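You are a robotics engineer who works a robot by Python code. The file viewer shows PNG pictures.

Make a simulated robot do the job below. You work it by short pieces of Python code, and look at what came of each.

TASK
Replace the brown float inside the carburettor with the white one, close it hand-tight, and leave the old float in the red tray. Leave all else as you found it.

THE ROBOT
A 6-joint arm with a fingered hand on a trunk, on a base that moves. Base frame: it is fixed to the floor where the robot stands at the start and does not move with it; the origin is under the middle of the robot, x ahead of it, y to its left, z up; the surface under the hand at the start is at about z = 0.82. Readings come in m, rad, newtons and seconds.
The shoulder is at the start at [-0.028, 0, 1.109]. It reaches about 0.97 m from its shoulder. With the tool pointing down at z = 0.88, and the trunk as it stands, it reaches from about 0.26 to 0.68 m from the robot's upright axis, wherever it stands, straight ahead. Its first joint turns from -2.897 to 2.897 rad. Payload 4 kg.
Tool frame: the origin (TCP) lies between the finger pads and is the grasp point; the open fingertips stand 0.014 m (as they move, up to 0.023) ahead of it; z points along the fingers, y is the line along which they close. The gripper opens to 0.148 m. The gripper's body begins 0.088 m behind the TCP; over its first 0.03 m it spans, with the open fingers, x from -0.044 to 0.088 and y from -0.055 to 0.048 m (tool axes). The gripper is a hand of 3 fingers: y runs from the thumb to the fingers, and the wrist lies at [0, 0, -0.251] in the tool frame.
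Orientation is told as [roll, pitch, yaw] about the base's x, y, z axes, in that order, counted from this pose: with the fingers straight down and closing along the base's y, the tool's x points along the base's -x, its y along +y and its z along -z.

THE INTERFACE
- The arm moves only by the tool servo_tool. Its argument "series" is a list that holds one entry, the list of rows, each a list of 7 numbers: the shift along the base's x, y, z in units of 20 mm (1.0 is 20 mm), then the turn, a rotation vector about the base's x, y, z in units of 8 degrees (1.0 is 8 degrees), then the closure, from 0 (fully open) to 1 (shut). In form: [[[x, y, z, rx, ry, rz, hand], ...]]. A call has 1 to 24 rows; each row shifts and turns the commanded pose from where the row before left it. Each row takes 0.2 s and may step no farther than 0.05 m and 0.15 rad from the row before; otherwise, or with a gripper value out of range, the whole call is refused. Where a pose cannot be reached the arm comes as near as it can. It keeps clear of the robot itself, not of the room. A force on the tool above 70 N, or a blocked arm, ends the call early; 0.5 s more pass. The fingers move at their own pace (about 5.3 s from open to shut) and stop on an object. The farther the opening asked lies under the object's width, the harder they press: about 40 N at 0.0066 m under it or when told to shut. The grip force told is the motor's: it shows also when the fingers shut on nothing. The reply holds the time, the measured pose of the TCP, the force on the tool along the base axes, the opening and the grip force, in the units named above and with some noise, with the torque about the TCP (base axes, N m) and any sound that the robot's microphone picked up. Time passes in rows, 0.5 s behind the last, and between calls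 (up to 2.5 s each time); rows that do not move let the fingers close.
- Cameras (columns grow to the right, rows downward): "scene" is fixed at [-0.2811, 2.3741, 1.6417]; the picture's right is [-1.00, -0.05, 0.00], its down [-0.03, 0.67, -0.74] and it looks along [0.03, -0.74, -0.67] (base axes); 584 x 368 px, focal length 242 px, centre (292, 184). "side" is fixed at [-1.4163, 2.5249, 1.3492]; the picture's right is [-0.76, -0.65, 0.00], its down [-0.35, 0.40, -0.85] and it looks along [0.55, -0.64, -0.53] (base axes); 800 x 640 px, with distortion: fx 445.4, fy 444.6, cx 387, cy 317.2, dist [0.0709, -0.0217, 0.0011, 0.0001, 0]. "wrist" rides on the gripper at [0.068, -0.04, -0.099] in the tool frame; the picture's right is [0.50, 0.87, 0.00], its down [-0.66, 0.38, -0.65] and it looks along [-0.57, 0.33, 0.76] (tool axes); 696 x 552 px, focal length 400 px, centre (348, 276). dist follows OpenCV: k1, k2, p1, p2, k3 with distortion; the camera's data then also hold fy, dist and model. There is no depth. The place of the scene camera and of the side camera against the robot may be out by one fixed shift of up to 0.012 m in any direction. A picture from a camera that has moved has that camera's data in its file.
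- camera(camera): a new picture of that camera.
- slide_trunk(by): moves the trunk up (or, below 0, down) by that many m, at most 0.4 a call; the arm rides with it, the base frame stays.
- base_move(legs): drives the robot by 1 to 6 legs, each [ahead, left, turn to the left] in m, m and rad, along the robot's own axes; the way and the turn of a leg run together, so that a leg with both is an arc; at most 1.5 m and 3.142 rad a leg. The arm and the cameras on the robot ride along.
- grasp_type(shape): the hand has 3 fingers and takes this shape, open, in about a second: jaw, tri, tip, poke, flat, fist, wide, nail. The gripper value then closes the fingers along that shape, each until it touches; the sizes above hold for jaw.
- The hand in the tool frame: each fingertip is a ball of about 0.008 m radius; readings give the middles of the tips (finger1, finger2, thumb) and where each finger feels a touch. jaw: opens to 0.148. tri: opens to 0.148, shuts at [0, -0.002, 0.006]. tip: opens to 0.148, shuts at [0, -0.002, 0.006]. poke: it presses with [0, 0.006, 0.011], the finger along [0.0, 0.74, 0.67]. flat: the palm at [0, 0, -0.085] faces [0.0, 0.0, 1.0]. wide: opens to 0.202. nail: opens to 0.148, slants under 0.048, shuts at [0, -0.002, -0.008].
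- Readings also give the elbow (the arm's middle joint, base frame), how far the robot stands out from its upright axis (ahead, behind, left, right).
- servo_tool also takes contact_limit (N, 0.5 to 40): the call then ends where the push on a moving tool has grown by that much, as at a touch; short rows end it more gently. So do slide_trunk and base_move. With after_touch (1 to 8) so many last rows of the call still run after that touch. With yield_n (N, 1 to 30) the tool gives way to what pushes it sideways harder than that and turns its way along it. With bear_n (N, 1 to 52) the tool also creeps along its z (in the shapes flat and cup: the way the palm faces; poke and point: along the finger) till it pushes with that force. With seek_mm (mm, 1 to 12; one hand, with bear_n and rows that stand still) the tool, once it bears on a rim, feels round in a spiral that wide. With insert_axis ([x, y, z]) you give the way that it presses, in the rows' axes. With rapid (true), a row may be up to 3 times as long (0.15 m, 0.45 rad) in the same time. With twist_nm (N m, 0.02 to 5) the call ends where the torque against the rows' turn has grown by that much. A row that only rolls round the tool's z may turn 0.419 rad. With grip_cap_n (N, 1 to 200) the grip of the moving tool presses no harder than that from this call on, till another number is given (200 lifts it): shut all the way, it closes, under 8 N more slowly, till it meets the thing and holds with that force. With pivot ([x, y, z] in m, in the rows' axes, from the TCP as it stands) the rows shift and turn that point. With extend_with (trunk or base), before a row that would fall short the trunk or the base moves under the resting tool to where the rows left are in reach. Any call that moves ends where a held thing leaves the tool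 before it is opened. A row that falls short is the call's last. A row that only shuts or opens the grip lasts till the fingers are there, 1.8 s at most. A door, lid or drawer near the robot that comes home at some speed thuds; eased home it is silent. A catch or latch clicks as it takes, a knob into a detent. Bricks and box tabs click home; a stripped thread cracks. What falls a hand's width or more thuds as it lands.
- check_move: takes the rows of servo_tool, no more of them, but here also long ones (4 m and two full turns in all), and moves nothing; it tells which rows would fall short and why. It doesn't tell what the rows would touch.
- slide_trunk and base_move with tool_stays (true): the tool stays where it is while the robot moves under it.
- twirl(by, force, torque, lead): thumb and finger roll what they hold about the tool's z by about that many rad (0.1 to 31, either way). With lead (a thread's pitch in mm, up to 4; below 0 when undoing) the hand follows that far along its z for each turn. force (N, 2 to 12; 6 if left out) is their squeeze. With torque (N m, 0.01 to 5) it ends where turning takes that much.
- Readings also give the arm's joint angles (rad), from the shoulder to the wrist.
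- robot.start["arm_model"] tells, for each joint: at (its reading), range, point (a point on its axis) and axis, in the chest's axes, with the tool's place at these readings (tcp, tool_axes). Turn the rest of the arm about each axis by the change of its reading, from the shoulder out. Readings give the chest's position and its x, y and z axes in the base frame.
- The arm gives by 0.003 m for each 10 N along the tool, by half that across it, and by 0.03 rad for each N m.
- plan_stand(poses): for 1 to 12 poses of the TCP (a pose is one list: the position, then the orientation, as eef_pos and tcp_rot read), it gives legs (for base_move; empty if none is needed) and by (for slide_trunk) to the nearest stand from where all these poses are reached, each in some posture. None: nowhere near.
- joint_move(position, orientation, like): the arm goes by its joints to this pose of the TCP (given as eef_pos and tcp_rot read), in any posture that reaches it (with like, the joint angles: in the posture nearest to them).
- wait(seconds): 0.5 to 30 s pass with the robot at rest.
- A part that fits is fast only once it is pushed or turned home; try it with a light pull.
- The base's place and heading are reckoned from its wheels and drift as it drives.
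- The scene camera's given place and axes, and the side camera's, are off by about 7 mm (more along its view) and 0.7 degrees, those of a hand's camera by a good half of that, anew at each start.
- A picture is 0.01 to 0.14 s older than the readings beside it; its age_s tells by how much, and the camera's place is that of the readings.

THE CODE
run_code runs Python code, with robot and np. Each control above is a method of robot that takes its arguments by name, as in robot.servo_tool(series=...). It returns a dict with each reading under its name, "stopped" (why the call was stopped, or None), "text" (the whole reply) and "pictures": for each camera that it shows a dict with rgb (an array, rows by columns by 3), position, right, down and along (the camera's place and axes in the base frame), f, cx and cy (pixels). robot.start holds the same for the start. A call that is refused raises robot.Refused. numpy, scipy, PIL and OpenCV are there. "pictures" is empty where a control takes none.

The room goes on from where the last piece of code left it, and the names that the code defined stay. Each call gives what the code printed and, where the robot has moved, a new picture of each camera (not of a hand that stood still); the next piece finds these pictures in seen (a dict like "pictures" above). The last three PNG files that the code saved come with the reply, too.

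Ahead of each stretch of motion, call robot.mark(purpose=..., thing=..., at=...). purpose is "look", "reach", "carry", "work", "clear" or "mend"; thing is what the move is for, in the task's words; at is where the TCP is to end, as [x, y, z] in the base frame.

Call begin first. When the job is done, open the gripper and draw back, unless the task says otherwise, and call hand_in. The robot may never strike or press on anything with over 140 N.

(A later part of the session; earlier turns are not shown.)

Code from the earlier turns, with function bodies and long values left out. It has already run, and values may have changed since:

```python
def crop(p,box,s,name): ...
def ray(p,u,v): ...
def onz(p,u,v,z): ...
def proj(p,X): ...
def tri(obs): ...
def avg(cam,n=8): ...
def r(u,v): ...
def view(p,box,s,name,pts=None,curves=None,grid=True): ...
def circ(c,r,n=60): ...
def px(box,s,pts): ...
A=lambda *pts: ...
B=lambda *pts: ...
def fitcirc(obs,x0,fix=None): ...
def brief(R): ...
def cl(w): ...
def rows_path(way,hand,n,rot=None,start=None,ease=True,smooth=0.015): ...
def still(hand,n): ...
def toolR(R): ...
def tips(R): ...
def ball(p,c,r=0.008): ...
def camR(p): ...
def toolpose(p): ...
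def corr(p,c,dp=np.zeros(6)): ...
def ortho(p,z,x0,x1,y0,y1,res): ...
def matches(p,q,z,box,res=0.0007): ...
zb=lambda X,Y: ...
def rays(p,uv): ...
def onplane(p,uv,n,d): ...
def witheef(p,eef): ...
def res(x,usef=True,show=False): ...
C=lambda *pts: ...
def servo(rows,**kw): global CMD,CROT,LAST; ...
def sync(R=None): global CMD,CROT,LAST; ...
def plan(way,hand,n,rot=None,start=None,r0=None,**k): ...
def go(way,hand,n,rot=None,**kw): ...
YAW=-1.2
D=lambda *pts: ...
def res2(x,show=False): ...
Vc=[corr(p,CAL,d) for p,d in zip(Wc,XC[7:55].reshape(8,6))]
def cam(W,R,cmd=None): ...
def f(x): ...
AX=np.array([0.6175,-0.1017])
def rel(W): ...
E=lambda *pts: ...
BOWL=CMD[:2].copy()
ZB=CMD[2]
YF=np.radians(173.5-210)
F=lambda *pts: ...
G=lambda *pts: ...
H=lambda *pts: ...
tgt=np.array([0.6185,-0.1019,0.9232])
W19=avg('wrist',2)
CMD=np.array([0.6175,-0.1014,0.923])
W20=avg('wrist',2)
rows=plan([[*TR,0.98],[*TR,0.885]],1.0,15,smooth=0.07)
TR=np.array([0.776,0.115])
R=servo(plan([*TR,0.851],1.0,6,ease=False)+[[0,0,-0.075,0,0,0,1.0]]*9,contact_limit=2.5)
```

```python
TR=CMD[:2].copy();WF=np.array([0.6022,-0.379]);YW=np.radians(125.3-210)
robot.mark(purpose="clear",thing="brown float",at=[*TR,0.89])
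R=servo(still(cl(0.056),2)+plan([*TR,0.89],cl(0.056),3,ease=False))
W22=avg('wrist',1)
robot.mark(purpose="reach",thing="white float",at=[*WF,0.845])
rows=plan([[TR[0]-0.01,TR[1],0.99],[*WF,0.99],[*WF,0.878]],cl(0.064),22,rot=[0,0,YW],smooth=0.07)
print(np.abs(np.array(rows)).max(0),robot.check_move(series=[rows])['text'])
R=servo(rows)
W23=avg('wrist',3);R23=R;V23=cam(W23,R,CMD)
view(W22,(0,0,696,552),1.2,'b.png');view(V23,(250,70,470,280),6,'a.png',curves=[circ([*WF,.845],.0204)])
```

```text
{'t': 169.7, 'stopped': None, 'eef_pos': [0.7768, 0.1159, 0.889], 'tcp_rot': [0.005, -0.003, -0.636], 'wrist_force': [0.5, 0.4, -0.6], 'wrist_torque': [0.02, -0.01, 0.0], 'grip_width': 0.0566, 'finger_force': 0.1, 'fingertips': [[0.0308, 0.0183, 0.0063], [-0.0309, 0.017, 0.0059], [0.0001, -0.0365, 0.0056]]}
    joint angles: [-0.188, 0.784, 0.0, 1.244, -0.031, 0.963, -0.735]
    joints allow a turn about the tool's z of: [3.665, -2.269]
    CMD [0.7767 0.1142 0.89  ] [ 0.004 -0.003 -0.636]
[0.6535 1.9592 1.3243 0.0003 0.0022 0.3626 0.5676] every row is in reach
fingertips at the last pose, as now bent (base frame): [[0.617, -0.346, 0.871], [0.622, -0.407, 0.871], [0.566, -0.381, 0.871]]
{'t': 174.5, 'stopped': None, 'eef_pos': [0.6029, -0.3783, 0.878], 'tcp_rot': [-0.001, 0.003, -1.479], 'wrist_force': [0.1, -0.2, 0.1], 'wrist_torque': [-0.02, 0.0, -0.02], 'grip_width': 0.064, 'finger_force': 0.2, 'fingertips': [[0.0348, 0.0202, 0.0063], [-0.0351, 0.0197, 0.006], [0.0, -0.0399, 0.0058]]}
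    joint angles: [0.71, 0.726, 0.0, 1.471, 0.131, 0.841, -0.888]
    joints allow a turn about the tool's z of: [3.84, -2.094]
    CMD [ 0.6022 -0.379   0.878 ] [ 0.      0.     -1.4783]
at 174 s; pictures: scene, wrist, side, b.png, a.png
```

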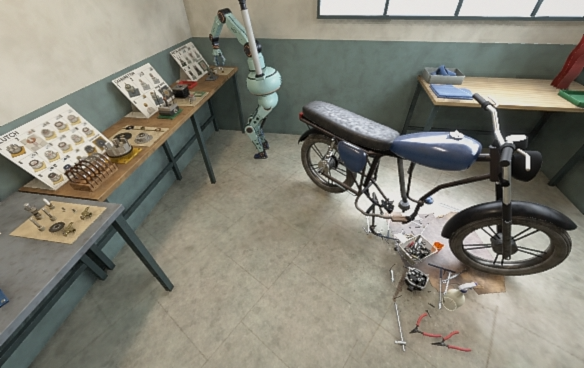

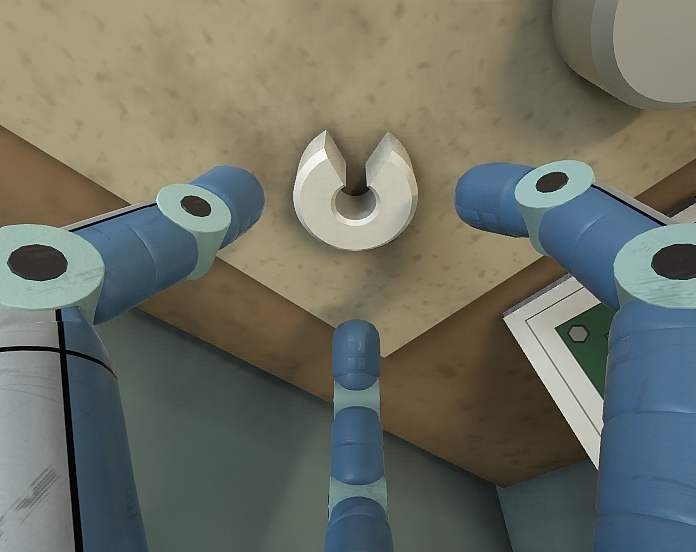

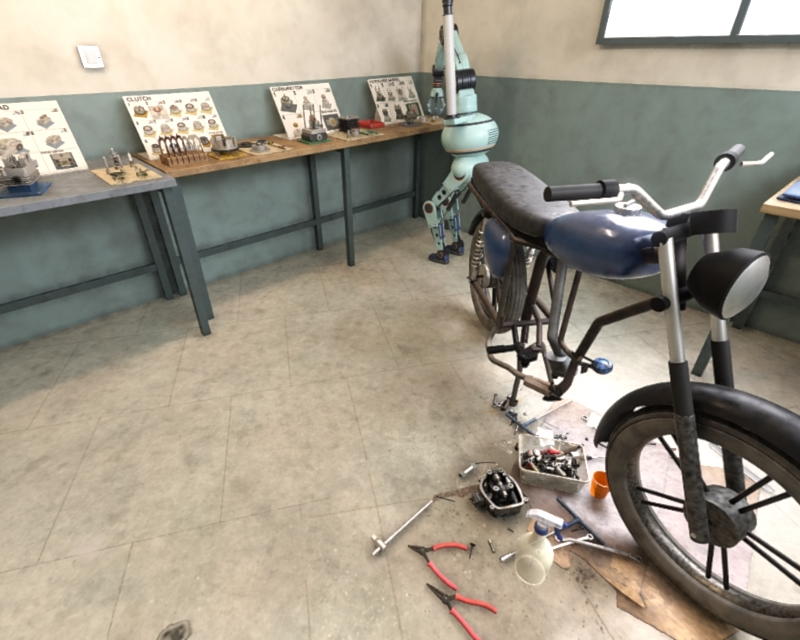

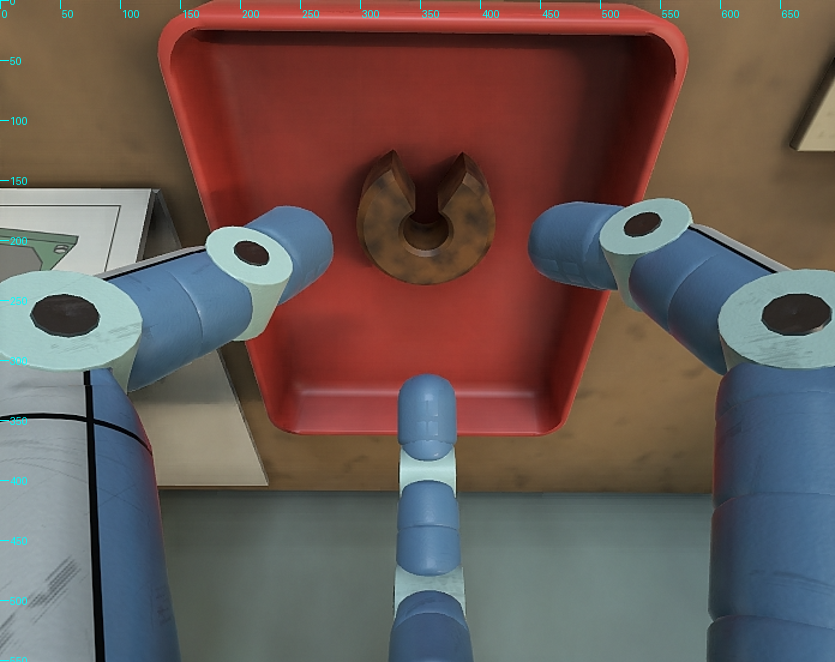

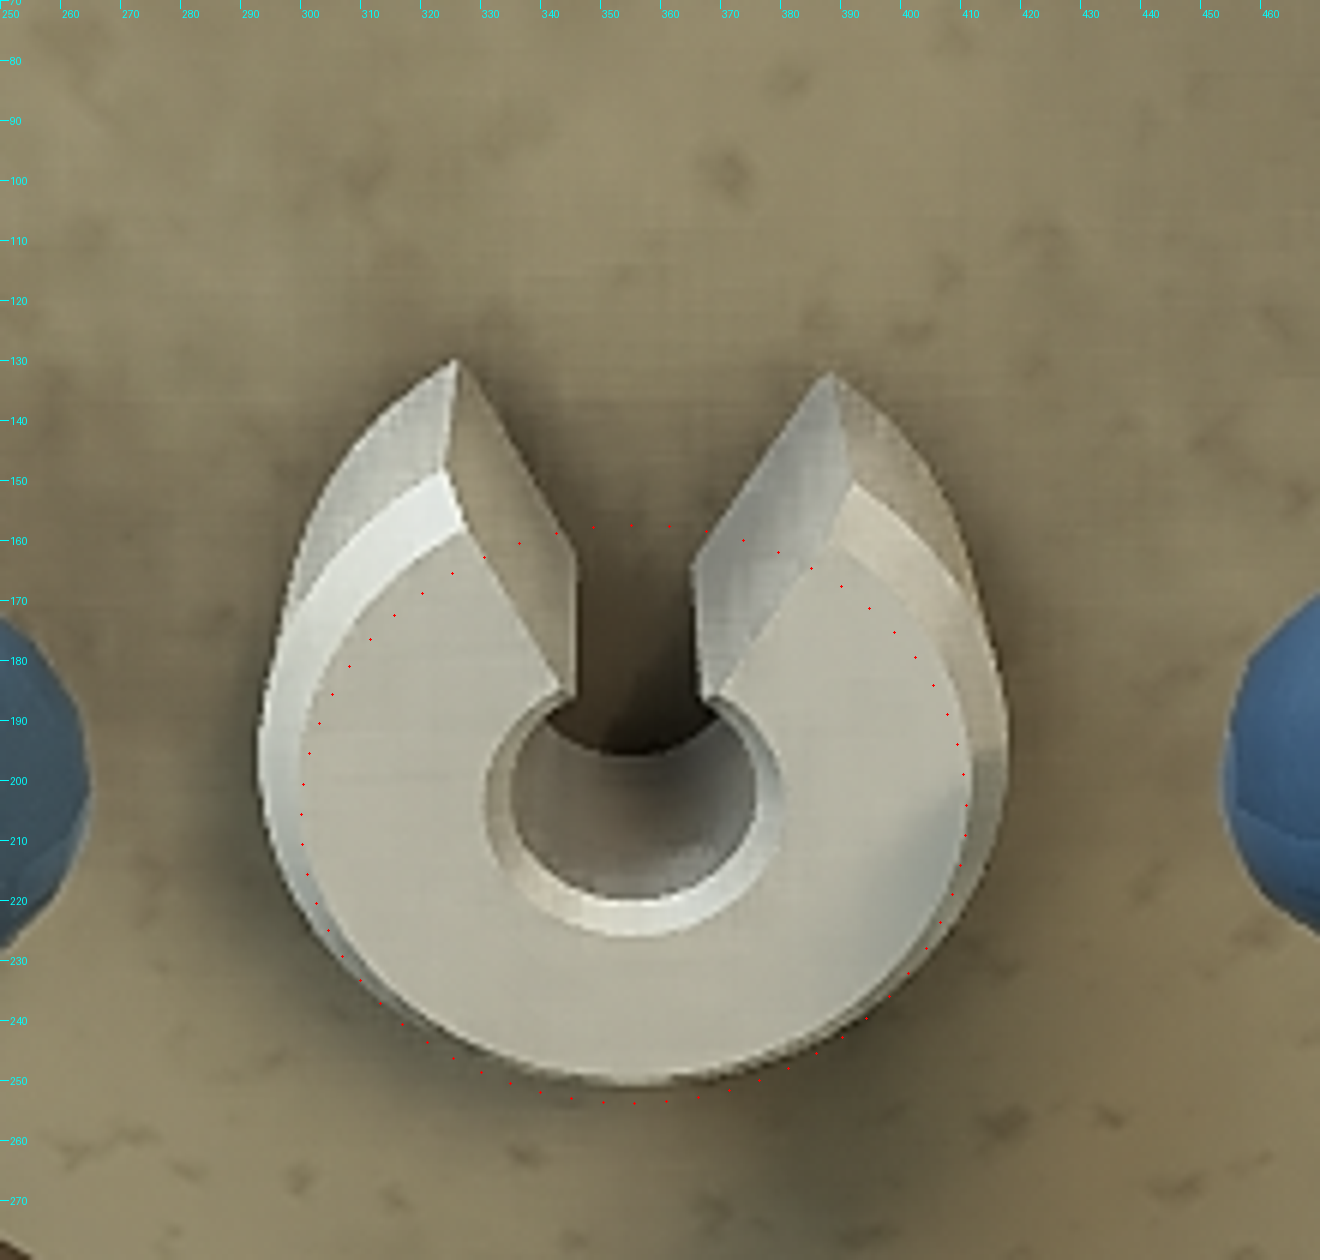

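```python
q=rel(W23)
wt=F((299,780),(973,780),(466,528),(828,541),(636,1076),(370,606),(915,620))
c,sd=fitcirc([(q,wt)],[0,0,-.03,.0204],{3:.0204});print(c,sd)
cb,sd=fitcirc([(q,F((258,760),(1009,760),(442,470),(850,482)))],[0,0,-.03,.023],{3:.023});print(cb,sd)
c2,sd=fitcirc([(q,wt)],[0,0,-.03,.0204],{2:-0.0335});print(c2,sd)
J=lambda *pts:px((230,20),4,pts)
print('old in hand',fitcirc([(rel(W20),J((241,990),(780,990),(365,815),(660,822),(510,1190)))],[0,0,0,.0204],{3:.0204}))
tgt=CMD+(c[:3]+c2[:3])/2+[0,0,0.0];print(tgt)
R=servo(plan(tgt,cl(0.058),6),contact_limit=3)
if not R['stopped']:
    R=servo(still(1.0,3),grip_cap_n=8)
W24=avg('wrist',2);R24=R;print(toolpose(W24)[0])
view(W24,(230,20,490,360),4,'a.png')
```

```text
[-0.001   0.0011 -0.0328  0.0204] 8.799982181275223e-05
[-0.0013  0.0013 -0.0347  0.023 ] 2.7111871975430258e-05
[-0.0008  0.0007 -0.0335  0.0205] 8.846517913908681e-05
old in hand (array([ 0.002 , -0.0004,  0.0015,  0.0204]), np.float64(0.00020837808748750604))
[ 0.6013 -0.3781  0.8448]
{'t': 176.3, 'stopped': None, 'eef_pos': [0.6016, -0.3773, 0.8447], 'tcp_rot': [0.0, 0.003, -1.479], 'wrist_force': [-0.4, -0.2, -0.4], 'wrist_torque': [0.02, 0.0, 0.02], 'grip_width': 0.0593, 'finger_force': 0.1, 'fingertips': [[0.0321, 0.0175, 0.0056], [-0.0319, 0.0195, 0.0061], [-0.0003, -0.037, 0.0064]]}
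    joint angles: [0.705, 0.778, 0.0, 1.475, 0.138, 0.784, -0.895]
    joints allow a turn about the tool's z of: [3.84, -2.094]
    CMD [ 0.6013 -0.3781  0.8448] [ 0.      0.     -1.4783]
{'t': 178.2, 'stopped': None, 'eef_pos': [0.6016, -0.3772, 0.8447], 'tcp_rot': [0.0, 0.003, -1.479], 'wrist_force': [0.0, -0.2, -0.2], 'wrist_torque': [0.04, 0.0, -0.01], 'grip_width': 0.0427, 'finger_force': 7.6, 'fingertips': [[0.0237, 0.0136, 0.005], [-0.0236, 0.0132, 0.005], [-0.0006, -0.0289, 0.0053]]}
    mean force: [-0.09, -0.07, 0.19]
    touch: [[0.0196, 0.011, 0.0046], [-0.0181, 0.0082, 0.0044], [0.0012, -0.0235, 0.0059]]
    joint angles: [0.705, 0.778, 0.0, 1.475, 0.138, 0.784, -0.895]
    joints allow a turn about the tool's z of: [3.84, -2.094]
    CMD [ 0.6013 -0.3781  0.8448] [ 0.      0.     -1.4783]
[ 0.5999 -0.3774  0.8448]
at 178 s; pictures: scene, wrist, side, a.png
```

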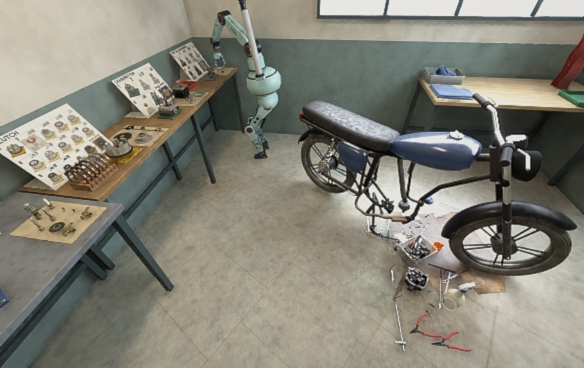

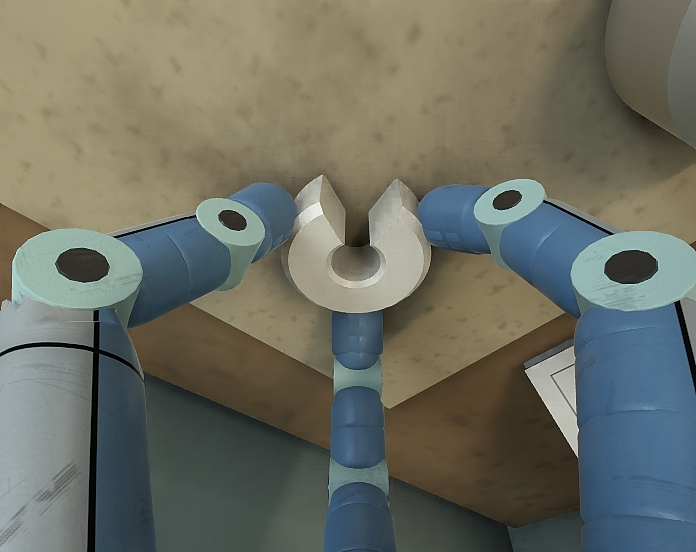

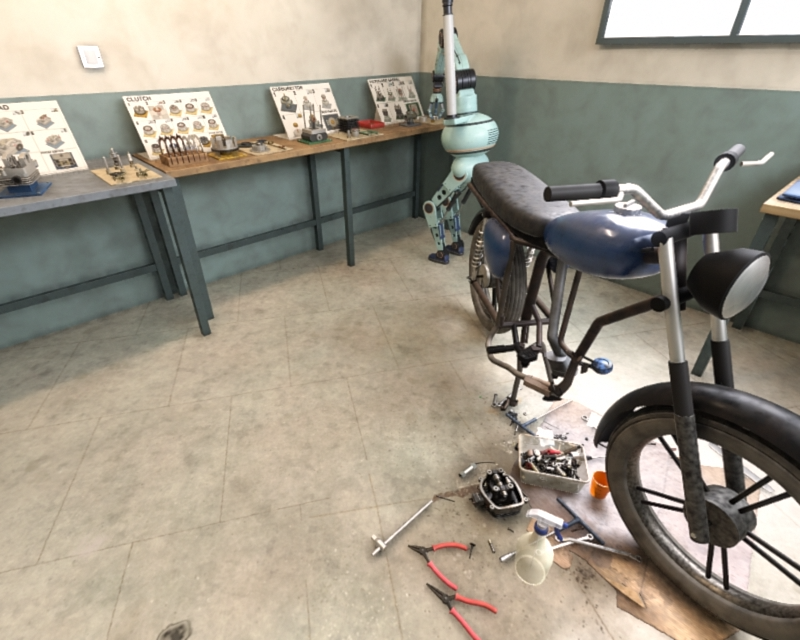

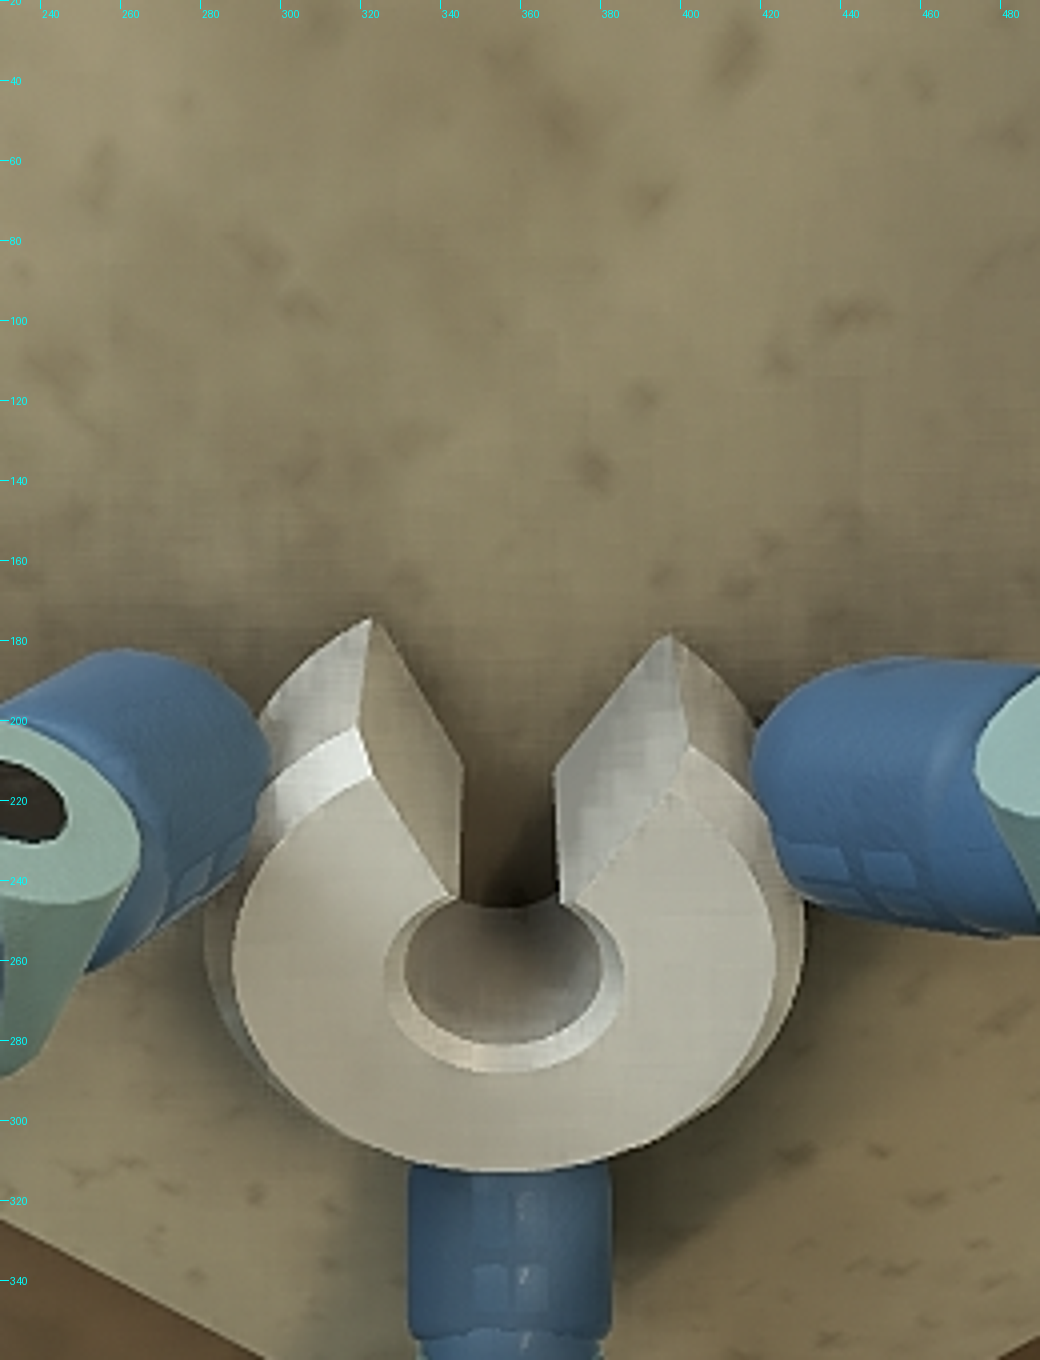

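```python
robot.mark(purpose="carry",thing="white float",at=[*AX,0.924])
CMD=np.array([0.6012,-0.3775,0.8448])
R=servo(plan([[*CMD[:2],0.985],[*AX,0.985],[*AX,0.976]],1.0,18,rot=[0,0,YF+0.04],smooth=0.08))
W25=avg('wrist',3);R25=R;print(toolpose(W25)[0])
view(W25,(230,20,490,360),4,'a.png')
```

```text
{'t': 182.1, 'stopped': None, 'eef_pos': [0.6168, -0.1018, 0.9741], 'tcp_rot': [0.002, 0.009, -0.597], 'wrist_force': [-0.3, 0.9, -0.2], 'wrist_torque': [0.0, -0.02, 0.0], 'grip_width': 0.0427, 'finger_force': 7.7, 'fingertips': [[0.0247, 0.0137, 0.0053], [-0.0229, 0.0126, 0.0055], [-0.001, -0.0286, 0.0057]]}
    touch: [[0.0199, 0.0098, 0.0055], [-0.0172, 0.0096, 0.0052], [0.0012, -0.0242, 0.0051]]
    joint angles: [0.229, 0.297, 0.0, 1.878, 0.051, 0.829, -1.236]
    joints allow a turn about the tool's z of: [4.189, -1.745]
    CMD [ 0.6175 -0.1017  0.976 ] [ 0.     0.    -0.597]
[ 0.6168 -0.1023  0.9738]
at 182 s; pictures: scene, wrist, side, a.png
```

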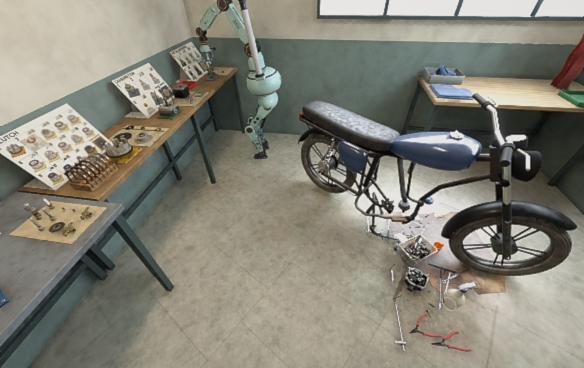

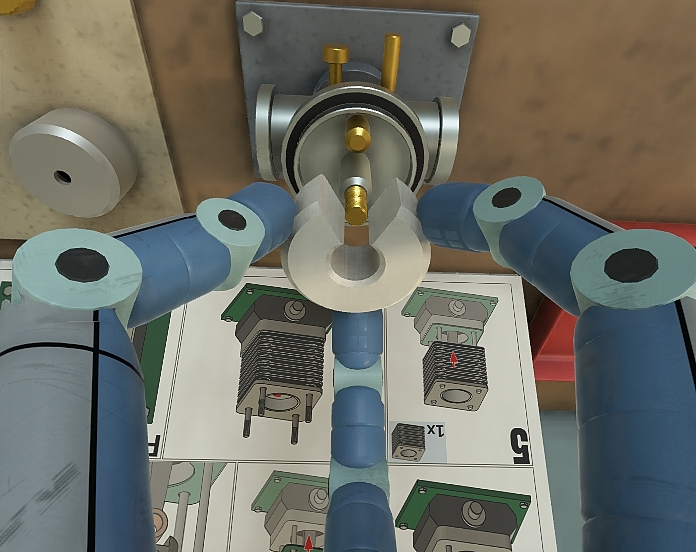

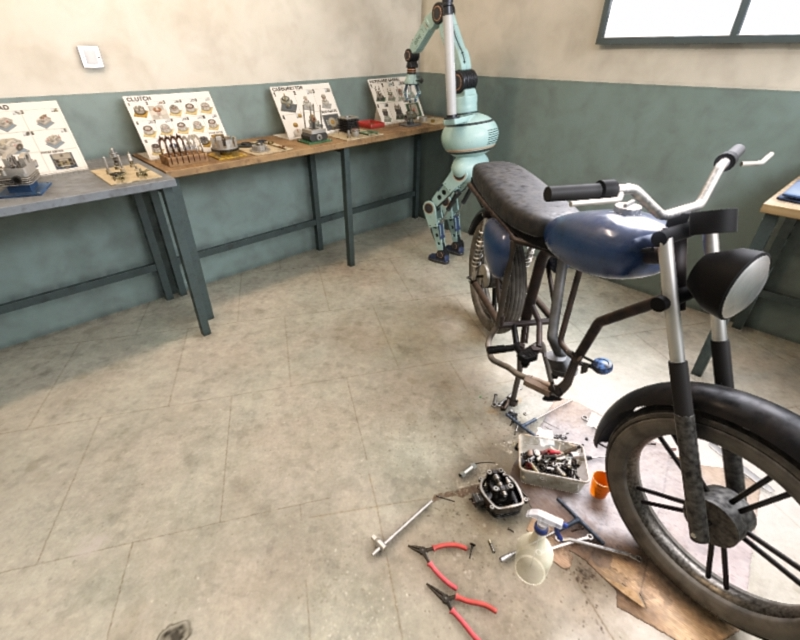

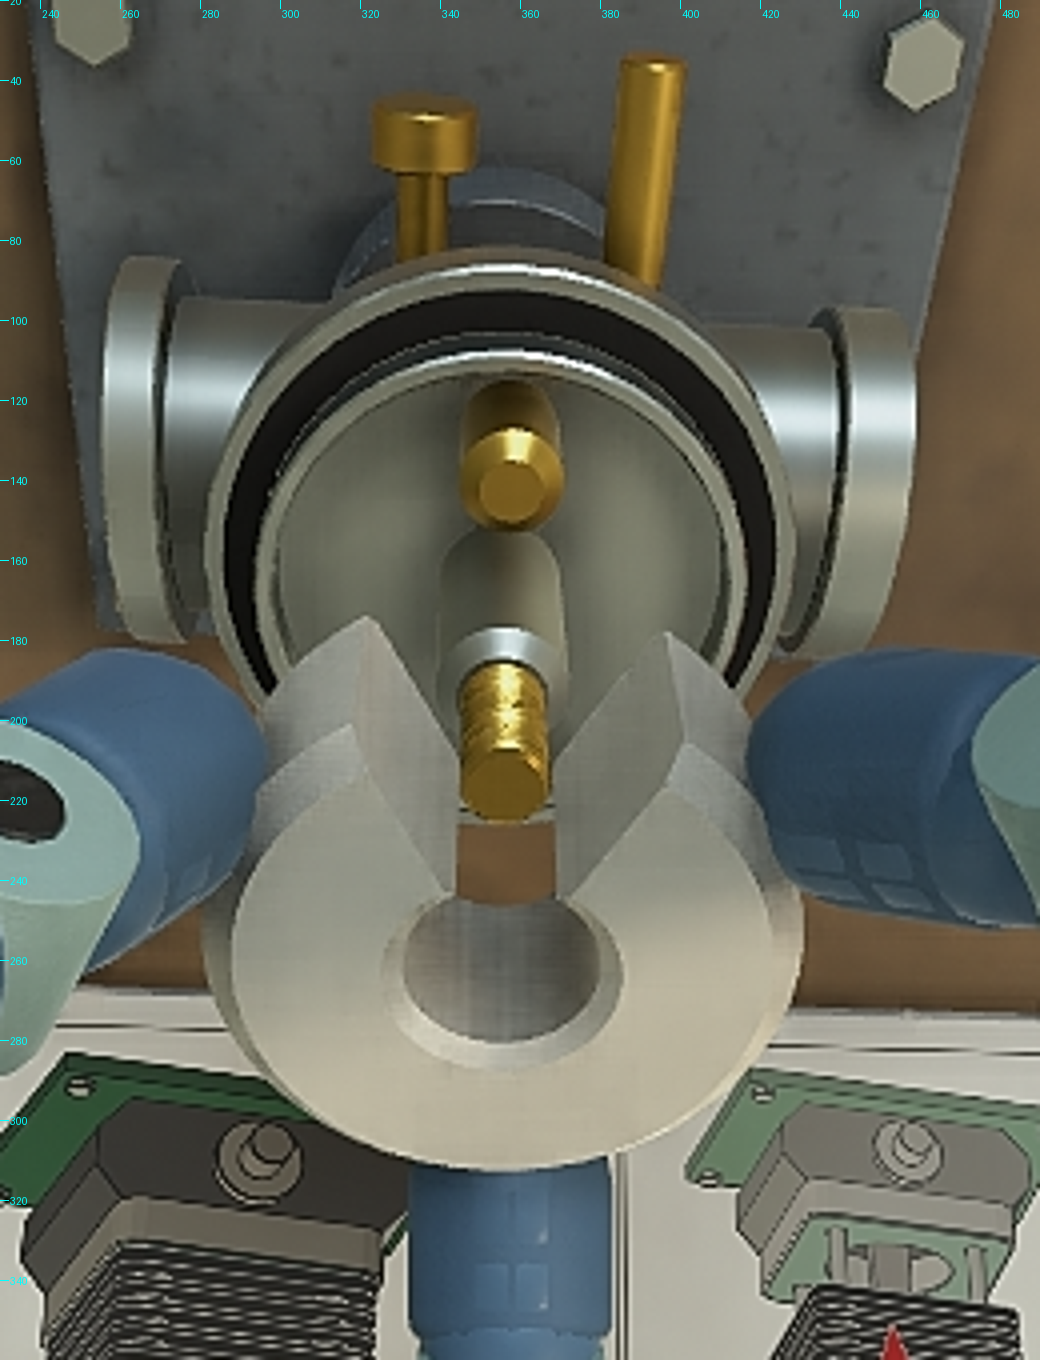

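```python
q=rel(W25)
g=J((223,560),(505,288),(778,570),(262,700),(737,700))
print('gasket',fitcirc([(q,g)],[0,0,-.07,.0304],{3:.0304}),fitcirc([(q,g)],[0,0,-.07,.0304],{2:.9041-.974}))
print('stud',onz(q,*J((505,786))[0],.9452-.974),'post',onz(q,*J((511,490))[0],.921-.974))
wt=J((232,965),(773,965),(367,770),(668,788),(502,1167))
print('float top',fitcirc([(q,wt)],[0,0,0,.0204],{3:.0204}),fitcirc([(q,wt)],[0,0,0,.0204],{2:0}))
print('hole',fitcirc([(q,J((381,975),(624,975),(502,1070)))],[0,0,0,.009],{2:0}))
for z in(-.020,-.021):
    a,b=[onz(q,*p_,z) for p_ in J((367,616),(667,631))];e=b-a;n_=np.array([e[1],-e[0],0])/np.linalg.norm(e)
    print((a+b)/2+n_*np.sqrt(.023**2-e@e/4),np.linalg.norm(e),np.degrees(np.arctan2(e[1],e[0]))+90)
q=rel(W23)
for z in(-.0528,-.0538):
    a,b=[onz(q,*p_,z) for p_ in F((456,358),(831,371))];e=b-a;n_=np.array([e[1],-e[0],0])/np.linalg.norm(e)
    print((a+b)/2+n_*np.sqrt(.023**2-e@e/4),np.linalg.norm(e))
```

```text
gasket (array([ 0.0001,  0.0002, -0.0679,  0.0304]), np.float64(0.00026872015267884604)) (array([ 0.0011,  0.0002, -0.0699,  0.0308]), np.float64(0.0002719999206589881))
stud [ 0.001  -0.0001 -0.0288] post [-0.0165  0.0021 -0.053 ]
float top (array([-0.0009, -0.0007,  0.0012,  0.0204]), np.float64(0.00010666405907352174)) (array([ 0.    , -0.0008,  0.    ,  0.0207]), np.float64(0.00010801198122086388))
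hole (array([ 0.0002, -0.0007,  0.    ,  0.0093]), np.float64(4.985134726779039e-09))
[ 0.0003 -0.0005 -0.02  ] 0.023524621195472203 172.2631402773174
[ 0.0007 -0.0005 -0.021 ] 0.023728980893979613 172.26314027731746
[-0.0011  0.0009 -0.0528] 0.02328975654457131
[-0.0008  0.0007 -0.0538] 0.023447214296359202
at 182 s; pictures: none, as the robot has not moved
```

```python
CMD=np.array([0.6168,-0.1020,0.9745])
xy=CMD[:2]+[0.0005,0.0006]
rows=plan([[*xy,0.968],[*xy,0.932]],1.0,9,ease=False,smooth=0.003)+[[0,0,-0.075,0,0,0,1.0]]*8
R=servo(rows,contact_limit=3)
W26=avg('wrist',3);R26=R;print(toolpose(W26)[0])
view(W26,(230,100,490,360),4.5,'a.png')
```

```text
{'t': 184.2, 'stopped': "stopped in row 8: the force on the tool changed by as much as was asked; the commanded pose now lies on the row's line, as far along as the tool got", 'eef_pos': [0.6167, -0.1015, 0.9463], 'tcp_rot': [-0.004, 0.001, -0.601], 'wrist_force': [2.7, 0.1, -0.4], 'wrist_torque': [0.02, -0.05, -0.01], 'grip_width': 0.042, 'finger_force': 8.3, 'fingertips': [[0.0248, 0.0135, 0.0063], [-0.0229, 0.0131, 0.0048], [-0.001, -0.0286, 0.0057]]}
    touch: [[0.0199, 0.0115, 0.0058], [-0.0182, 0.0094, 0.0059], [0.0012, -0.0239, 0.0047]]
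    joint angles: [0.222, 0.342, 0.0, 1.902, 0.042, 0.754, -1.225]
    joints allow a turn about the tool's z of: [4.189, -1.745]
    stopped in row 8: the force on the tool changed by as much as was asked; the commanded pose now lies on the row's line, as far along as the tool got
    CMD [ 0.617  -0.1014  0.9466] [-0.004  0.001 -0.601]
[ 0.6173 -0.1013  0.9468]
at 184 s; pictures: scene, wrist, side, a.png
```

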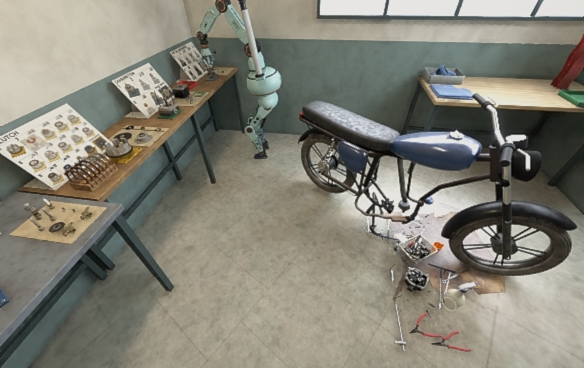

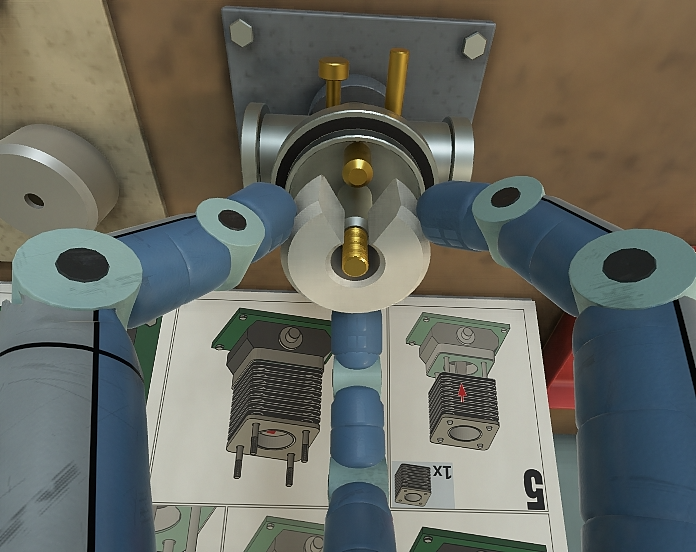

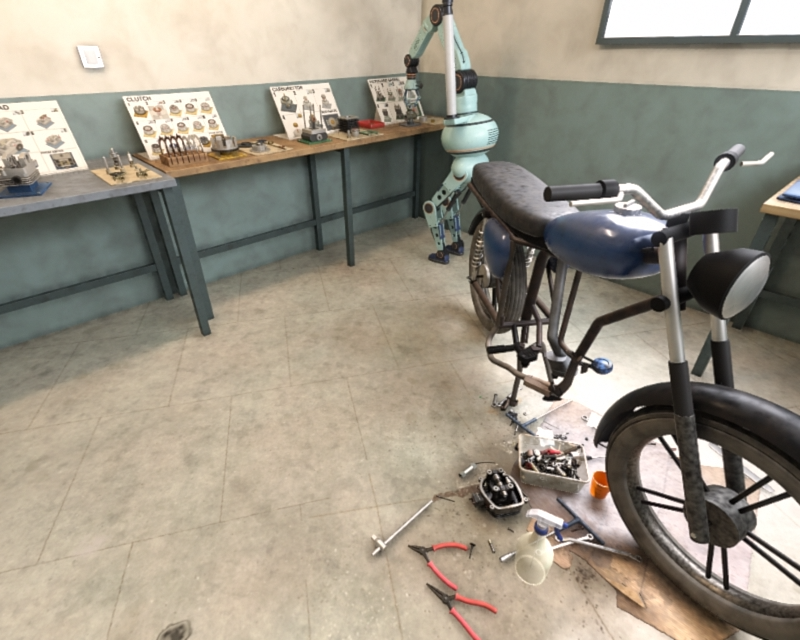

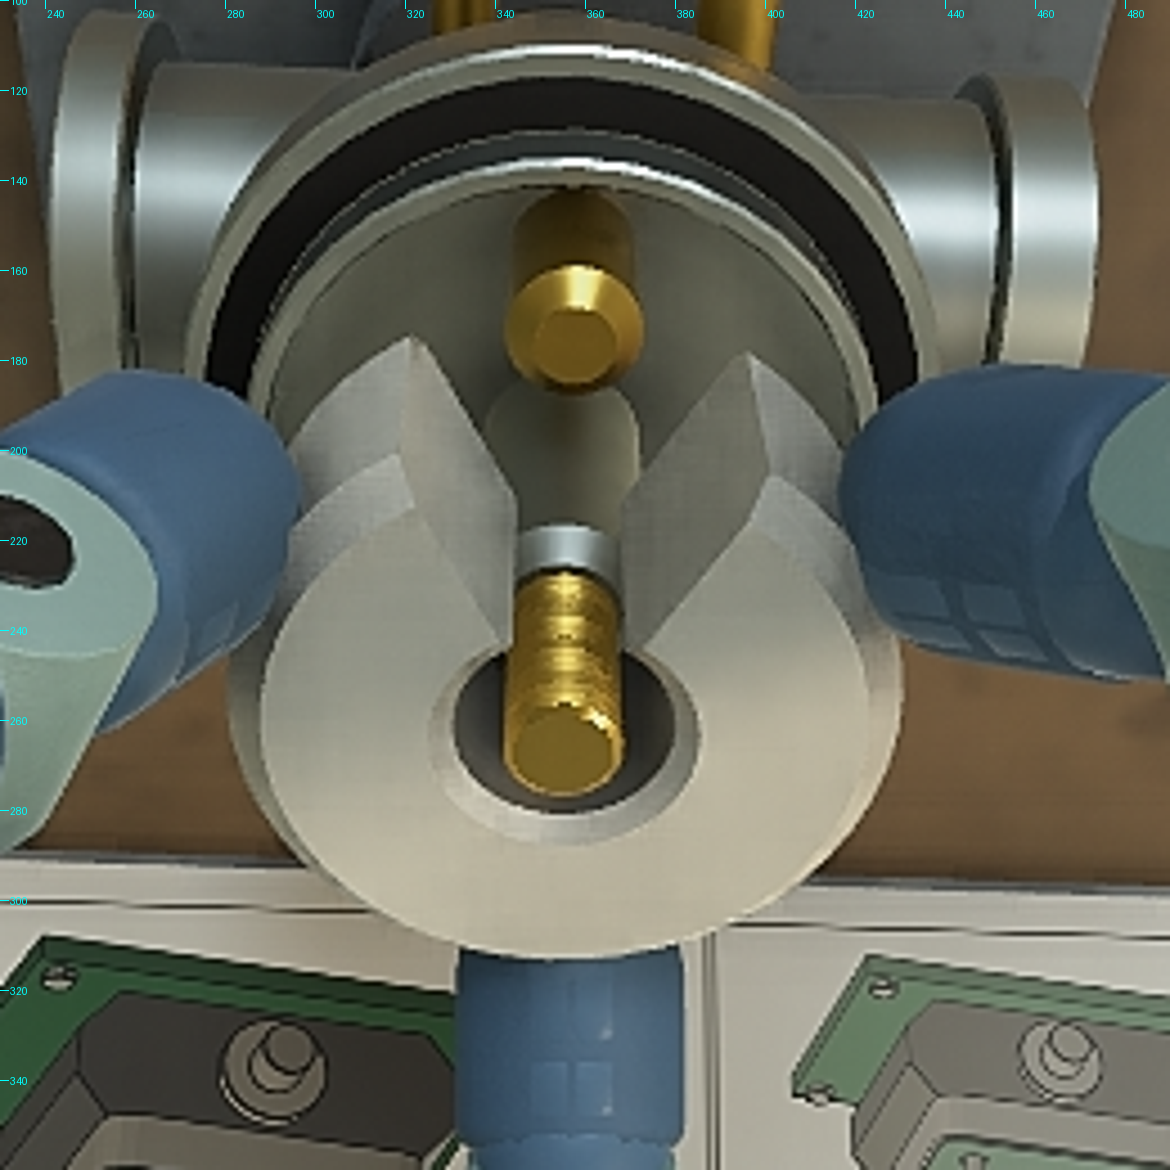

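```python
xy=CMD[:2]+[0.001,0]
rows=[[0.05,0,-0.04,0,0,0,1.0]]+[[0,0,-0.19,0,0,0,1.0]]*4+[[0,0,-0.075,0,0,0,1.0]]*7
R=servo(rows,contact_limit=4)
W27=avg('wrist',3);R27=R;print(toolpose(W27)[0])
view(W27,(230,100,490,360),4.5,'a.png')
```

```text
{'t': 187.3, 'stopped': "stopped in row 12: the force on the tool changed by as much as was asked; the commanded pose now lies on the row's line, as far along as the tool got", 'eef_pos': [0.6185, -0.101, 0.9234], 'tcp_rot': [-0.004, 0.001, -0.601], 'wrist_force': [-0.1, 0.7, 0.7], 'wrist_torque': [-0.03, 0.02, 0.01], 'grip_width': 0.0421, 'finger_force': 8.6, 'fingertips': [[0.0237, 0.0137, 0.0043], [-0.0229, 0.0129, 0.006], [-0.0002, -0.0287, 0.0051]]}
    touch: [[0.0199, 0.0107, 0.0052], [-0.0196, 0.0087, 0.006], [0.0008, -0.0237, 0.0045]]
    joint angles: [0.218, 0.386, 0.0, 1.911, 0.044, 0.703, -1.223]
    joints allow a turn about the tool's z of: [4.189, -1.745]
    stopped in row 12: the force on the tool changed by as much as was asked; the commanded pose now lies on the row's line, as far along as the tool got
    CMD [ 0.6183 -0.1012  0.9232] [-0.004  0.001 -0.601]
[ 0.6181 -0.1013  0.923 ]
at 187 s; pictures: scene, wrist, side, a.png
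```

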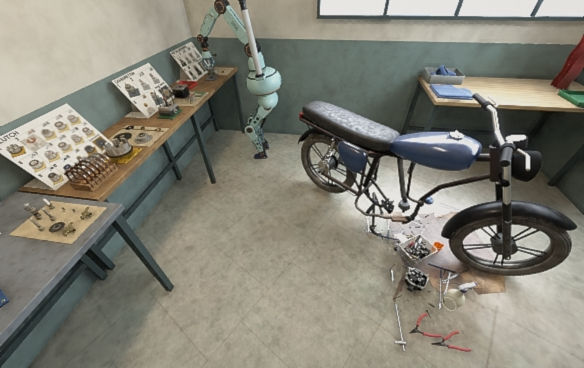

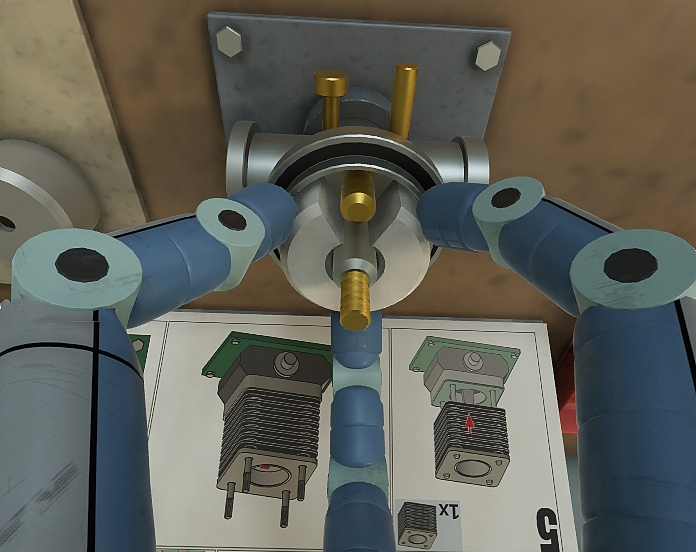

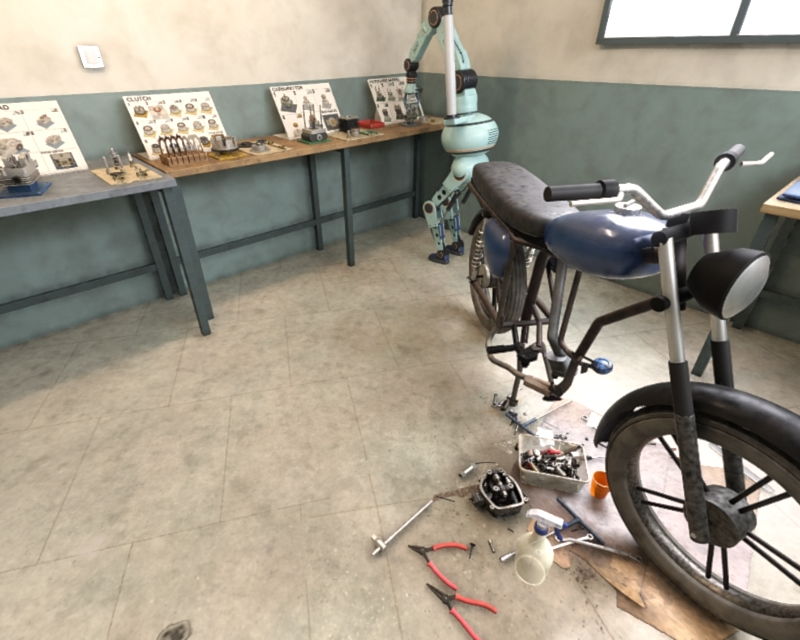

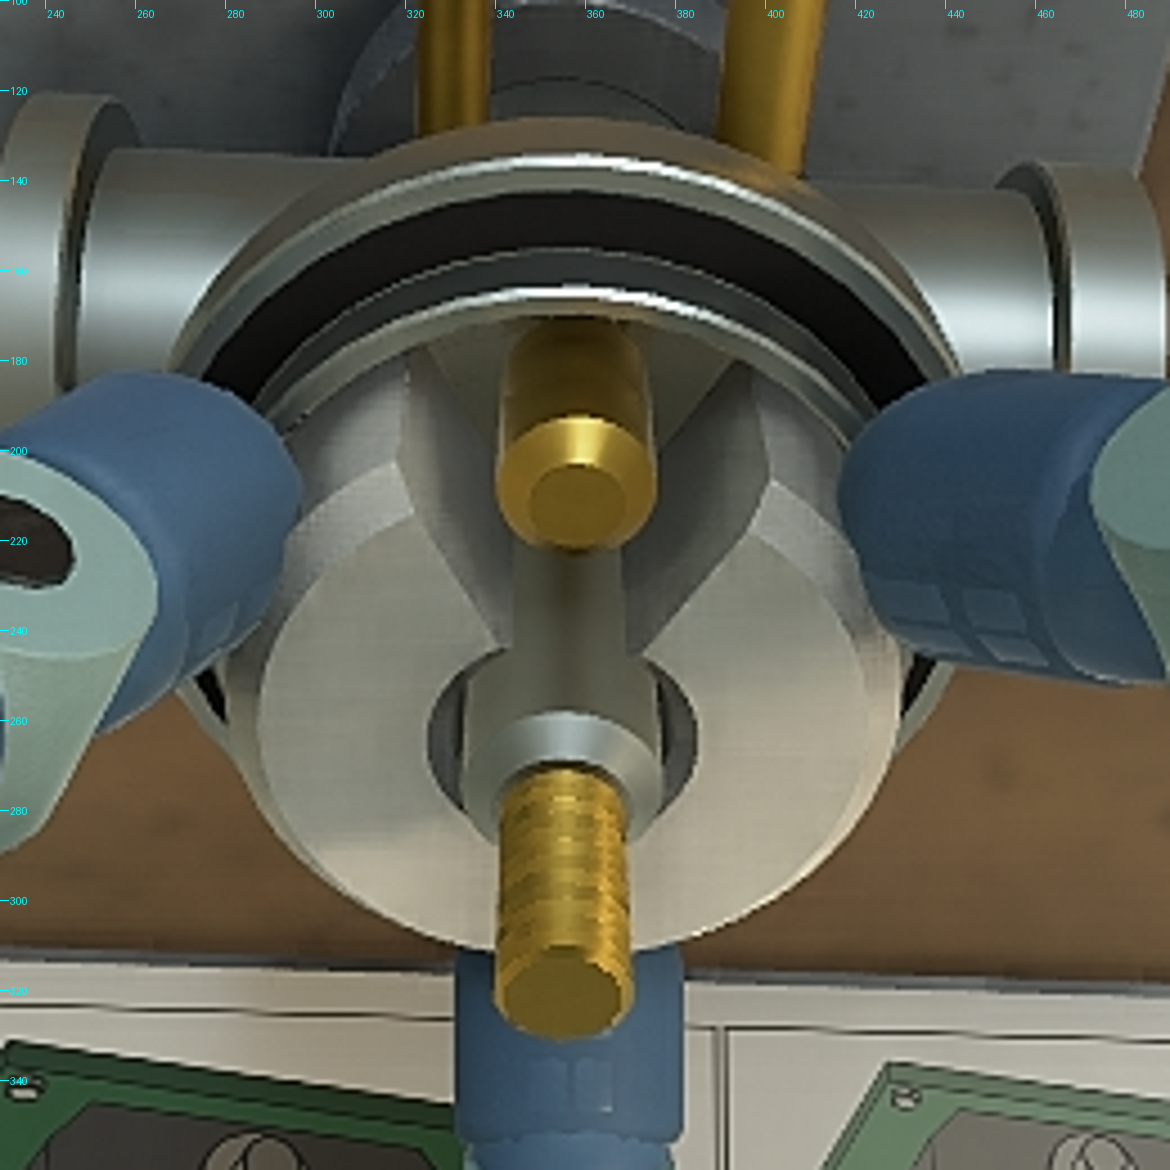

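```python
AX=np.array([0.6180,-0.1014])
robot.mark(purpose="clear",thing="white float",at=[*AX,0.968])
R=servo(still(cl(0.058),2)+plan([*CMD[:2],0.968],cl(0.064),4,ease=False))
W28=avg('wrist',2);R28=R
robot.mark(purpose="reach",thing="carburettor's bowl",at=[*BOWL,ZB])
R=servo(plan([[AX[0],AX[1]-0.01,0.982],[*BOWL,0.975],[*BOWL,0.885]],cl(0.076),13,rot=[0,0,YAW],smooth=0.07))
W29=avg('wrist',2);R29=R;print(toolpose(W29)[0])
view(W28,(250,70,470,280),5,'a.png');view(W29,(240,60,480,320),5,'b.png')
```

```text
{'t': 189.5, 'stopped': None, 'eef_pos': [0.6182, -0.1018, 0.9679], 'tcp_rot': [-0.004, 0.001, -0.601], 'wrist_force': [-0.4, 0.4, 0.7], 'wrist_torque': [-0.04, -0.04, -0.02], 'grip_width': 0.0643, 'finger_force': 0.0, 'fingertips': [[0.0348, 0.0197, 0.0058], [-0.0345, 0.02, 0.0064], [0.0003, -0.04, 0.0059]]}
    joint angles: [0.223, 0.307, 0.0, 1.883, 0.04, 0.81, -1.222]
    joints allow a turn about the tool's z of: [4.189, -1.745]
    CMD [ 0.6183 -0.1012  0.968 ] [-0.004  0.001 -0.601]
{'t': 192.6, 'stopped': None, 'eef_pos': [0.6341, -0.2724, 0.8837], 'tcp_rot': [0.002, 0.002, -1.196], 'wrist_force': [-0.1, -0.3, -0.6], 'wrist_torque': [-0.03, 0.03, 0.02], 'grip_width': 0.0757, 'finger_force': 0.1, 'fingertips': [[0.0389, 0.0231, 0.0062], [-0.0389, 0.0224, 0.0062], [0.0004, -0.0461, 0.0062]]}
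    joint angles: [0.529, 0.627, 0.0, 1.623, 0.113, 0.768, -0.983]
    joints allow a turn about the tool's z of: [3.84, -1.92]
    CMD [ 0.6341 -0.2728  0.885 ] [ 0.   0.  -1.2]
[ 0.6333 -0.2739  0.8837]
at 193 s; pictures: scene, wrist, side, a.png, b.png
```

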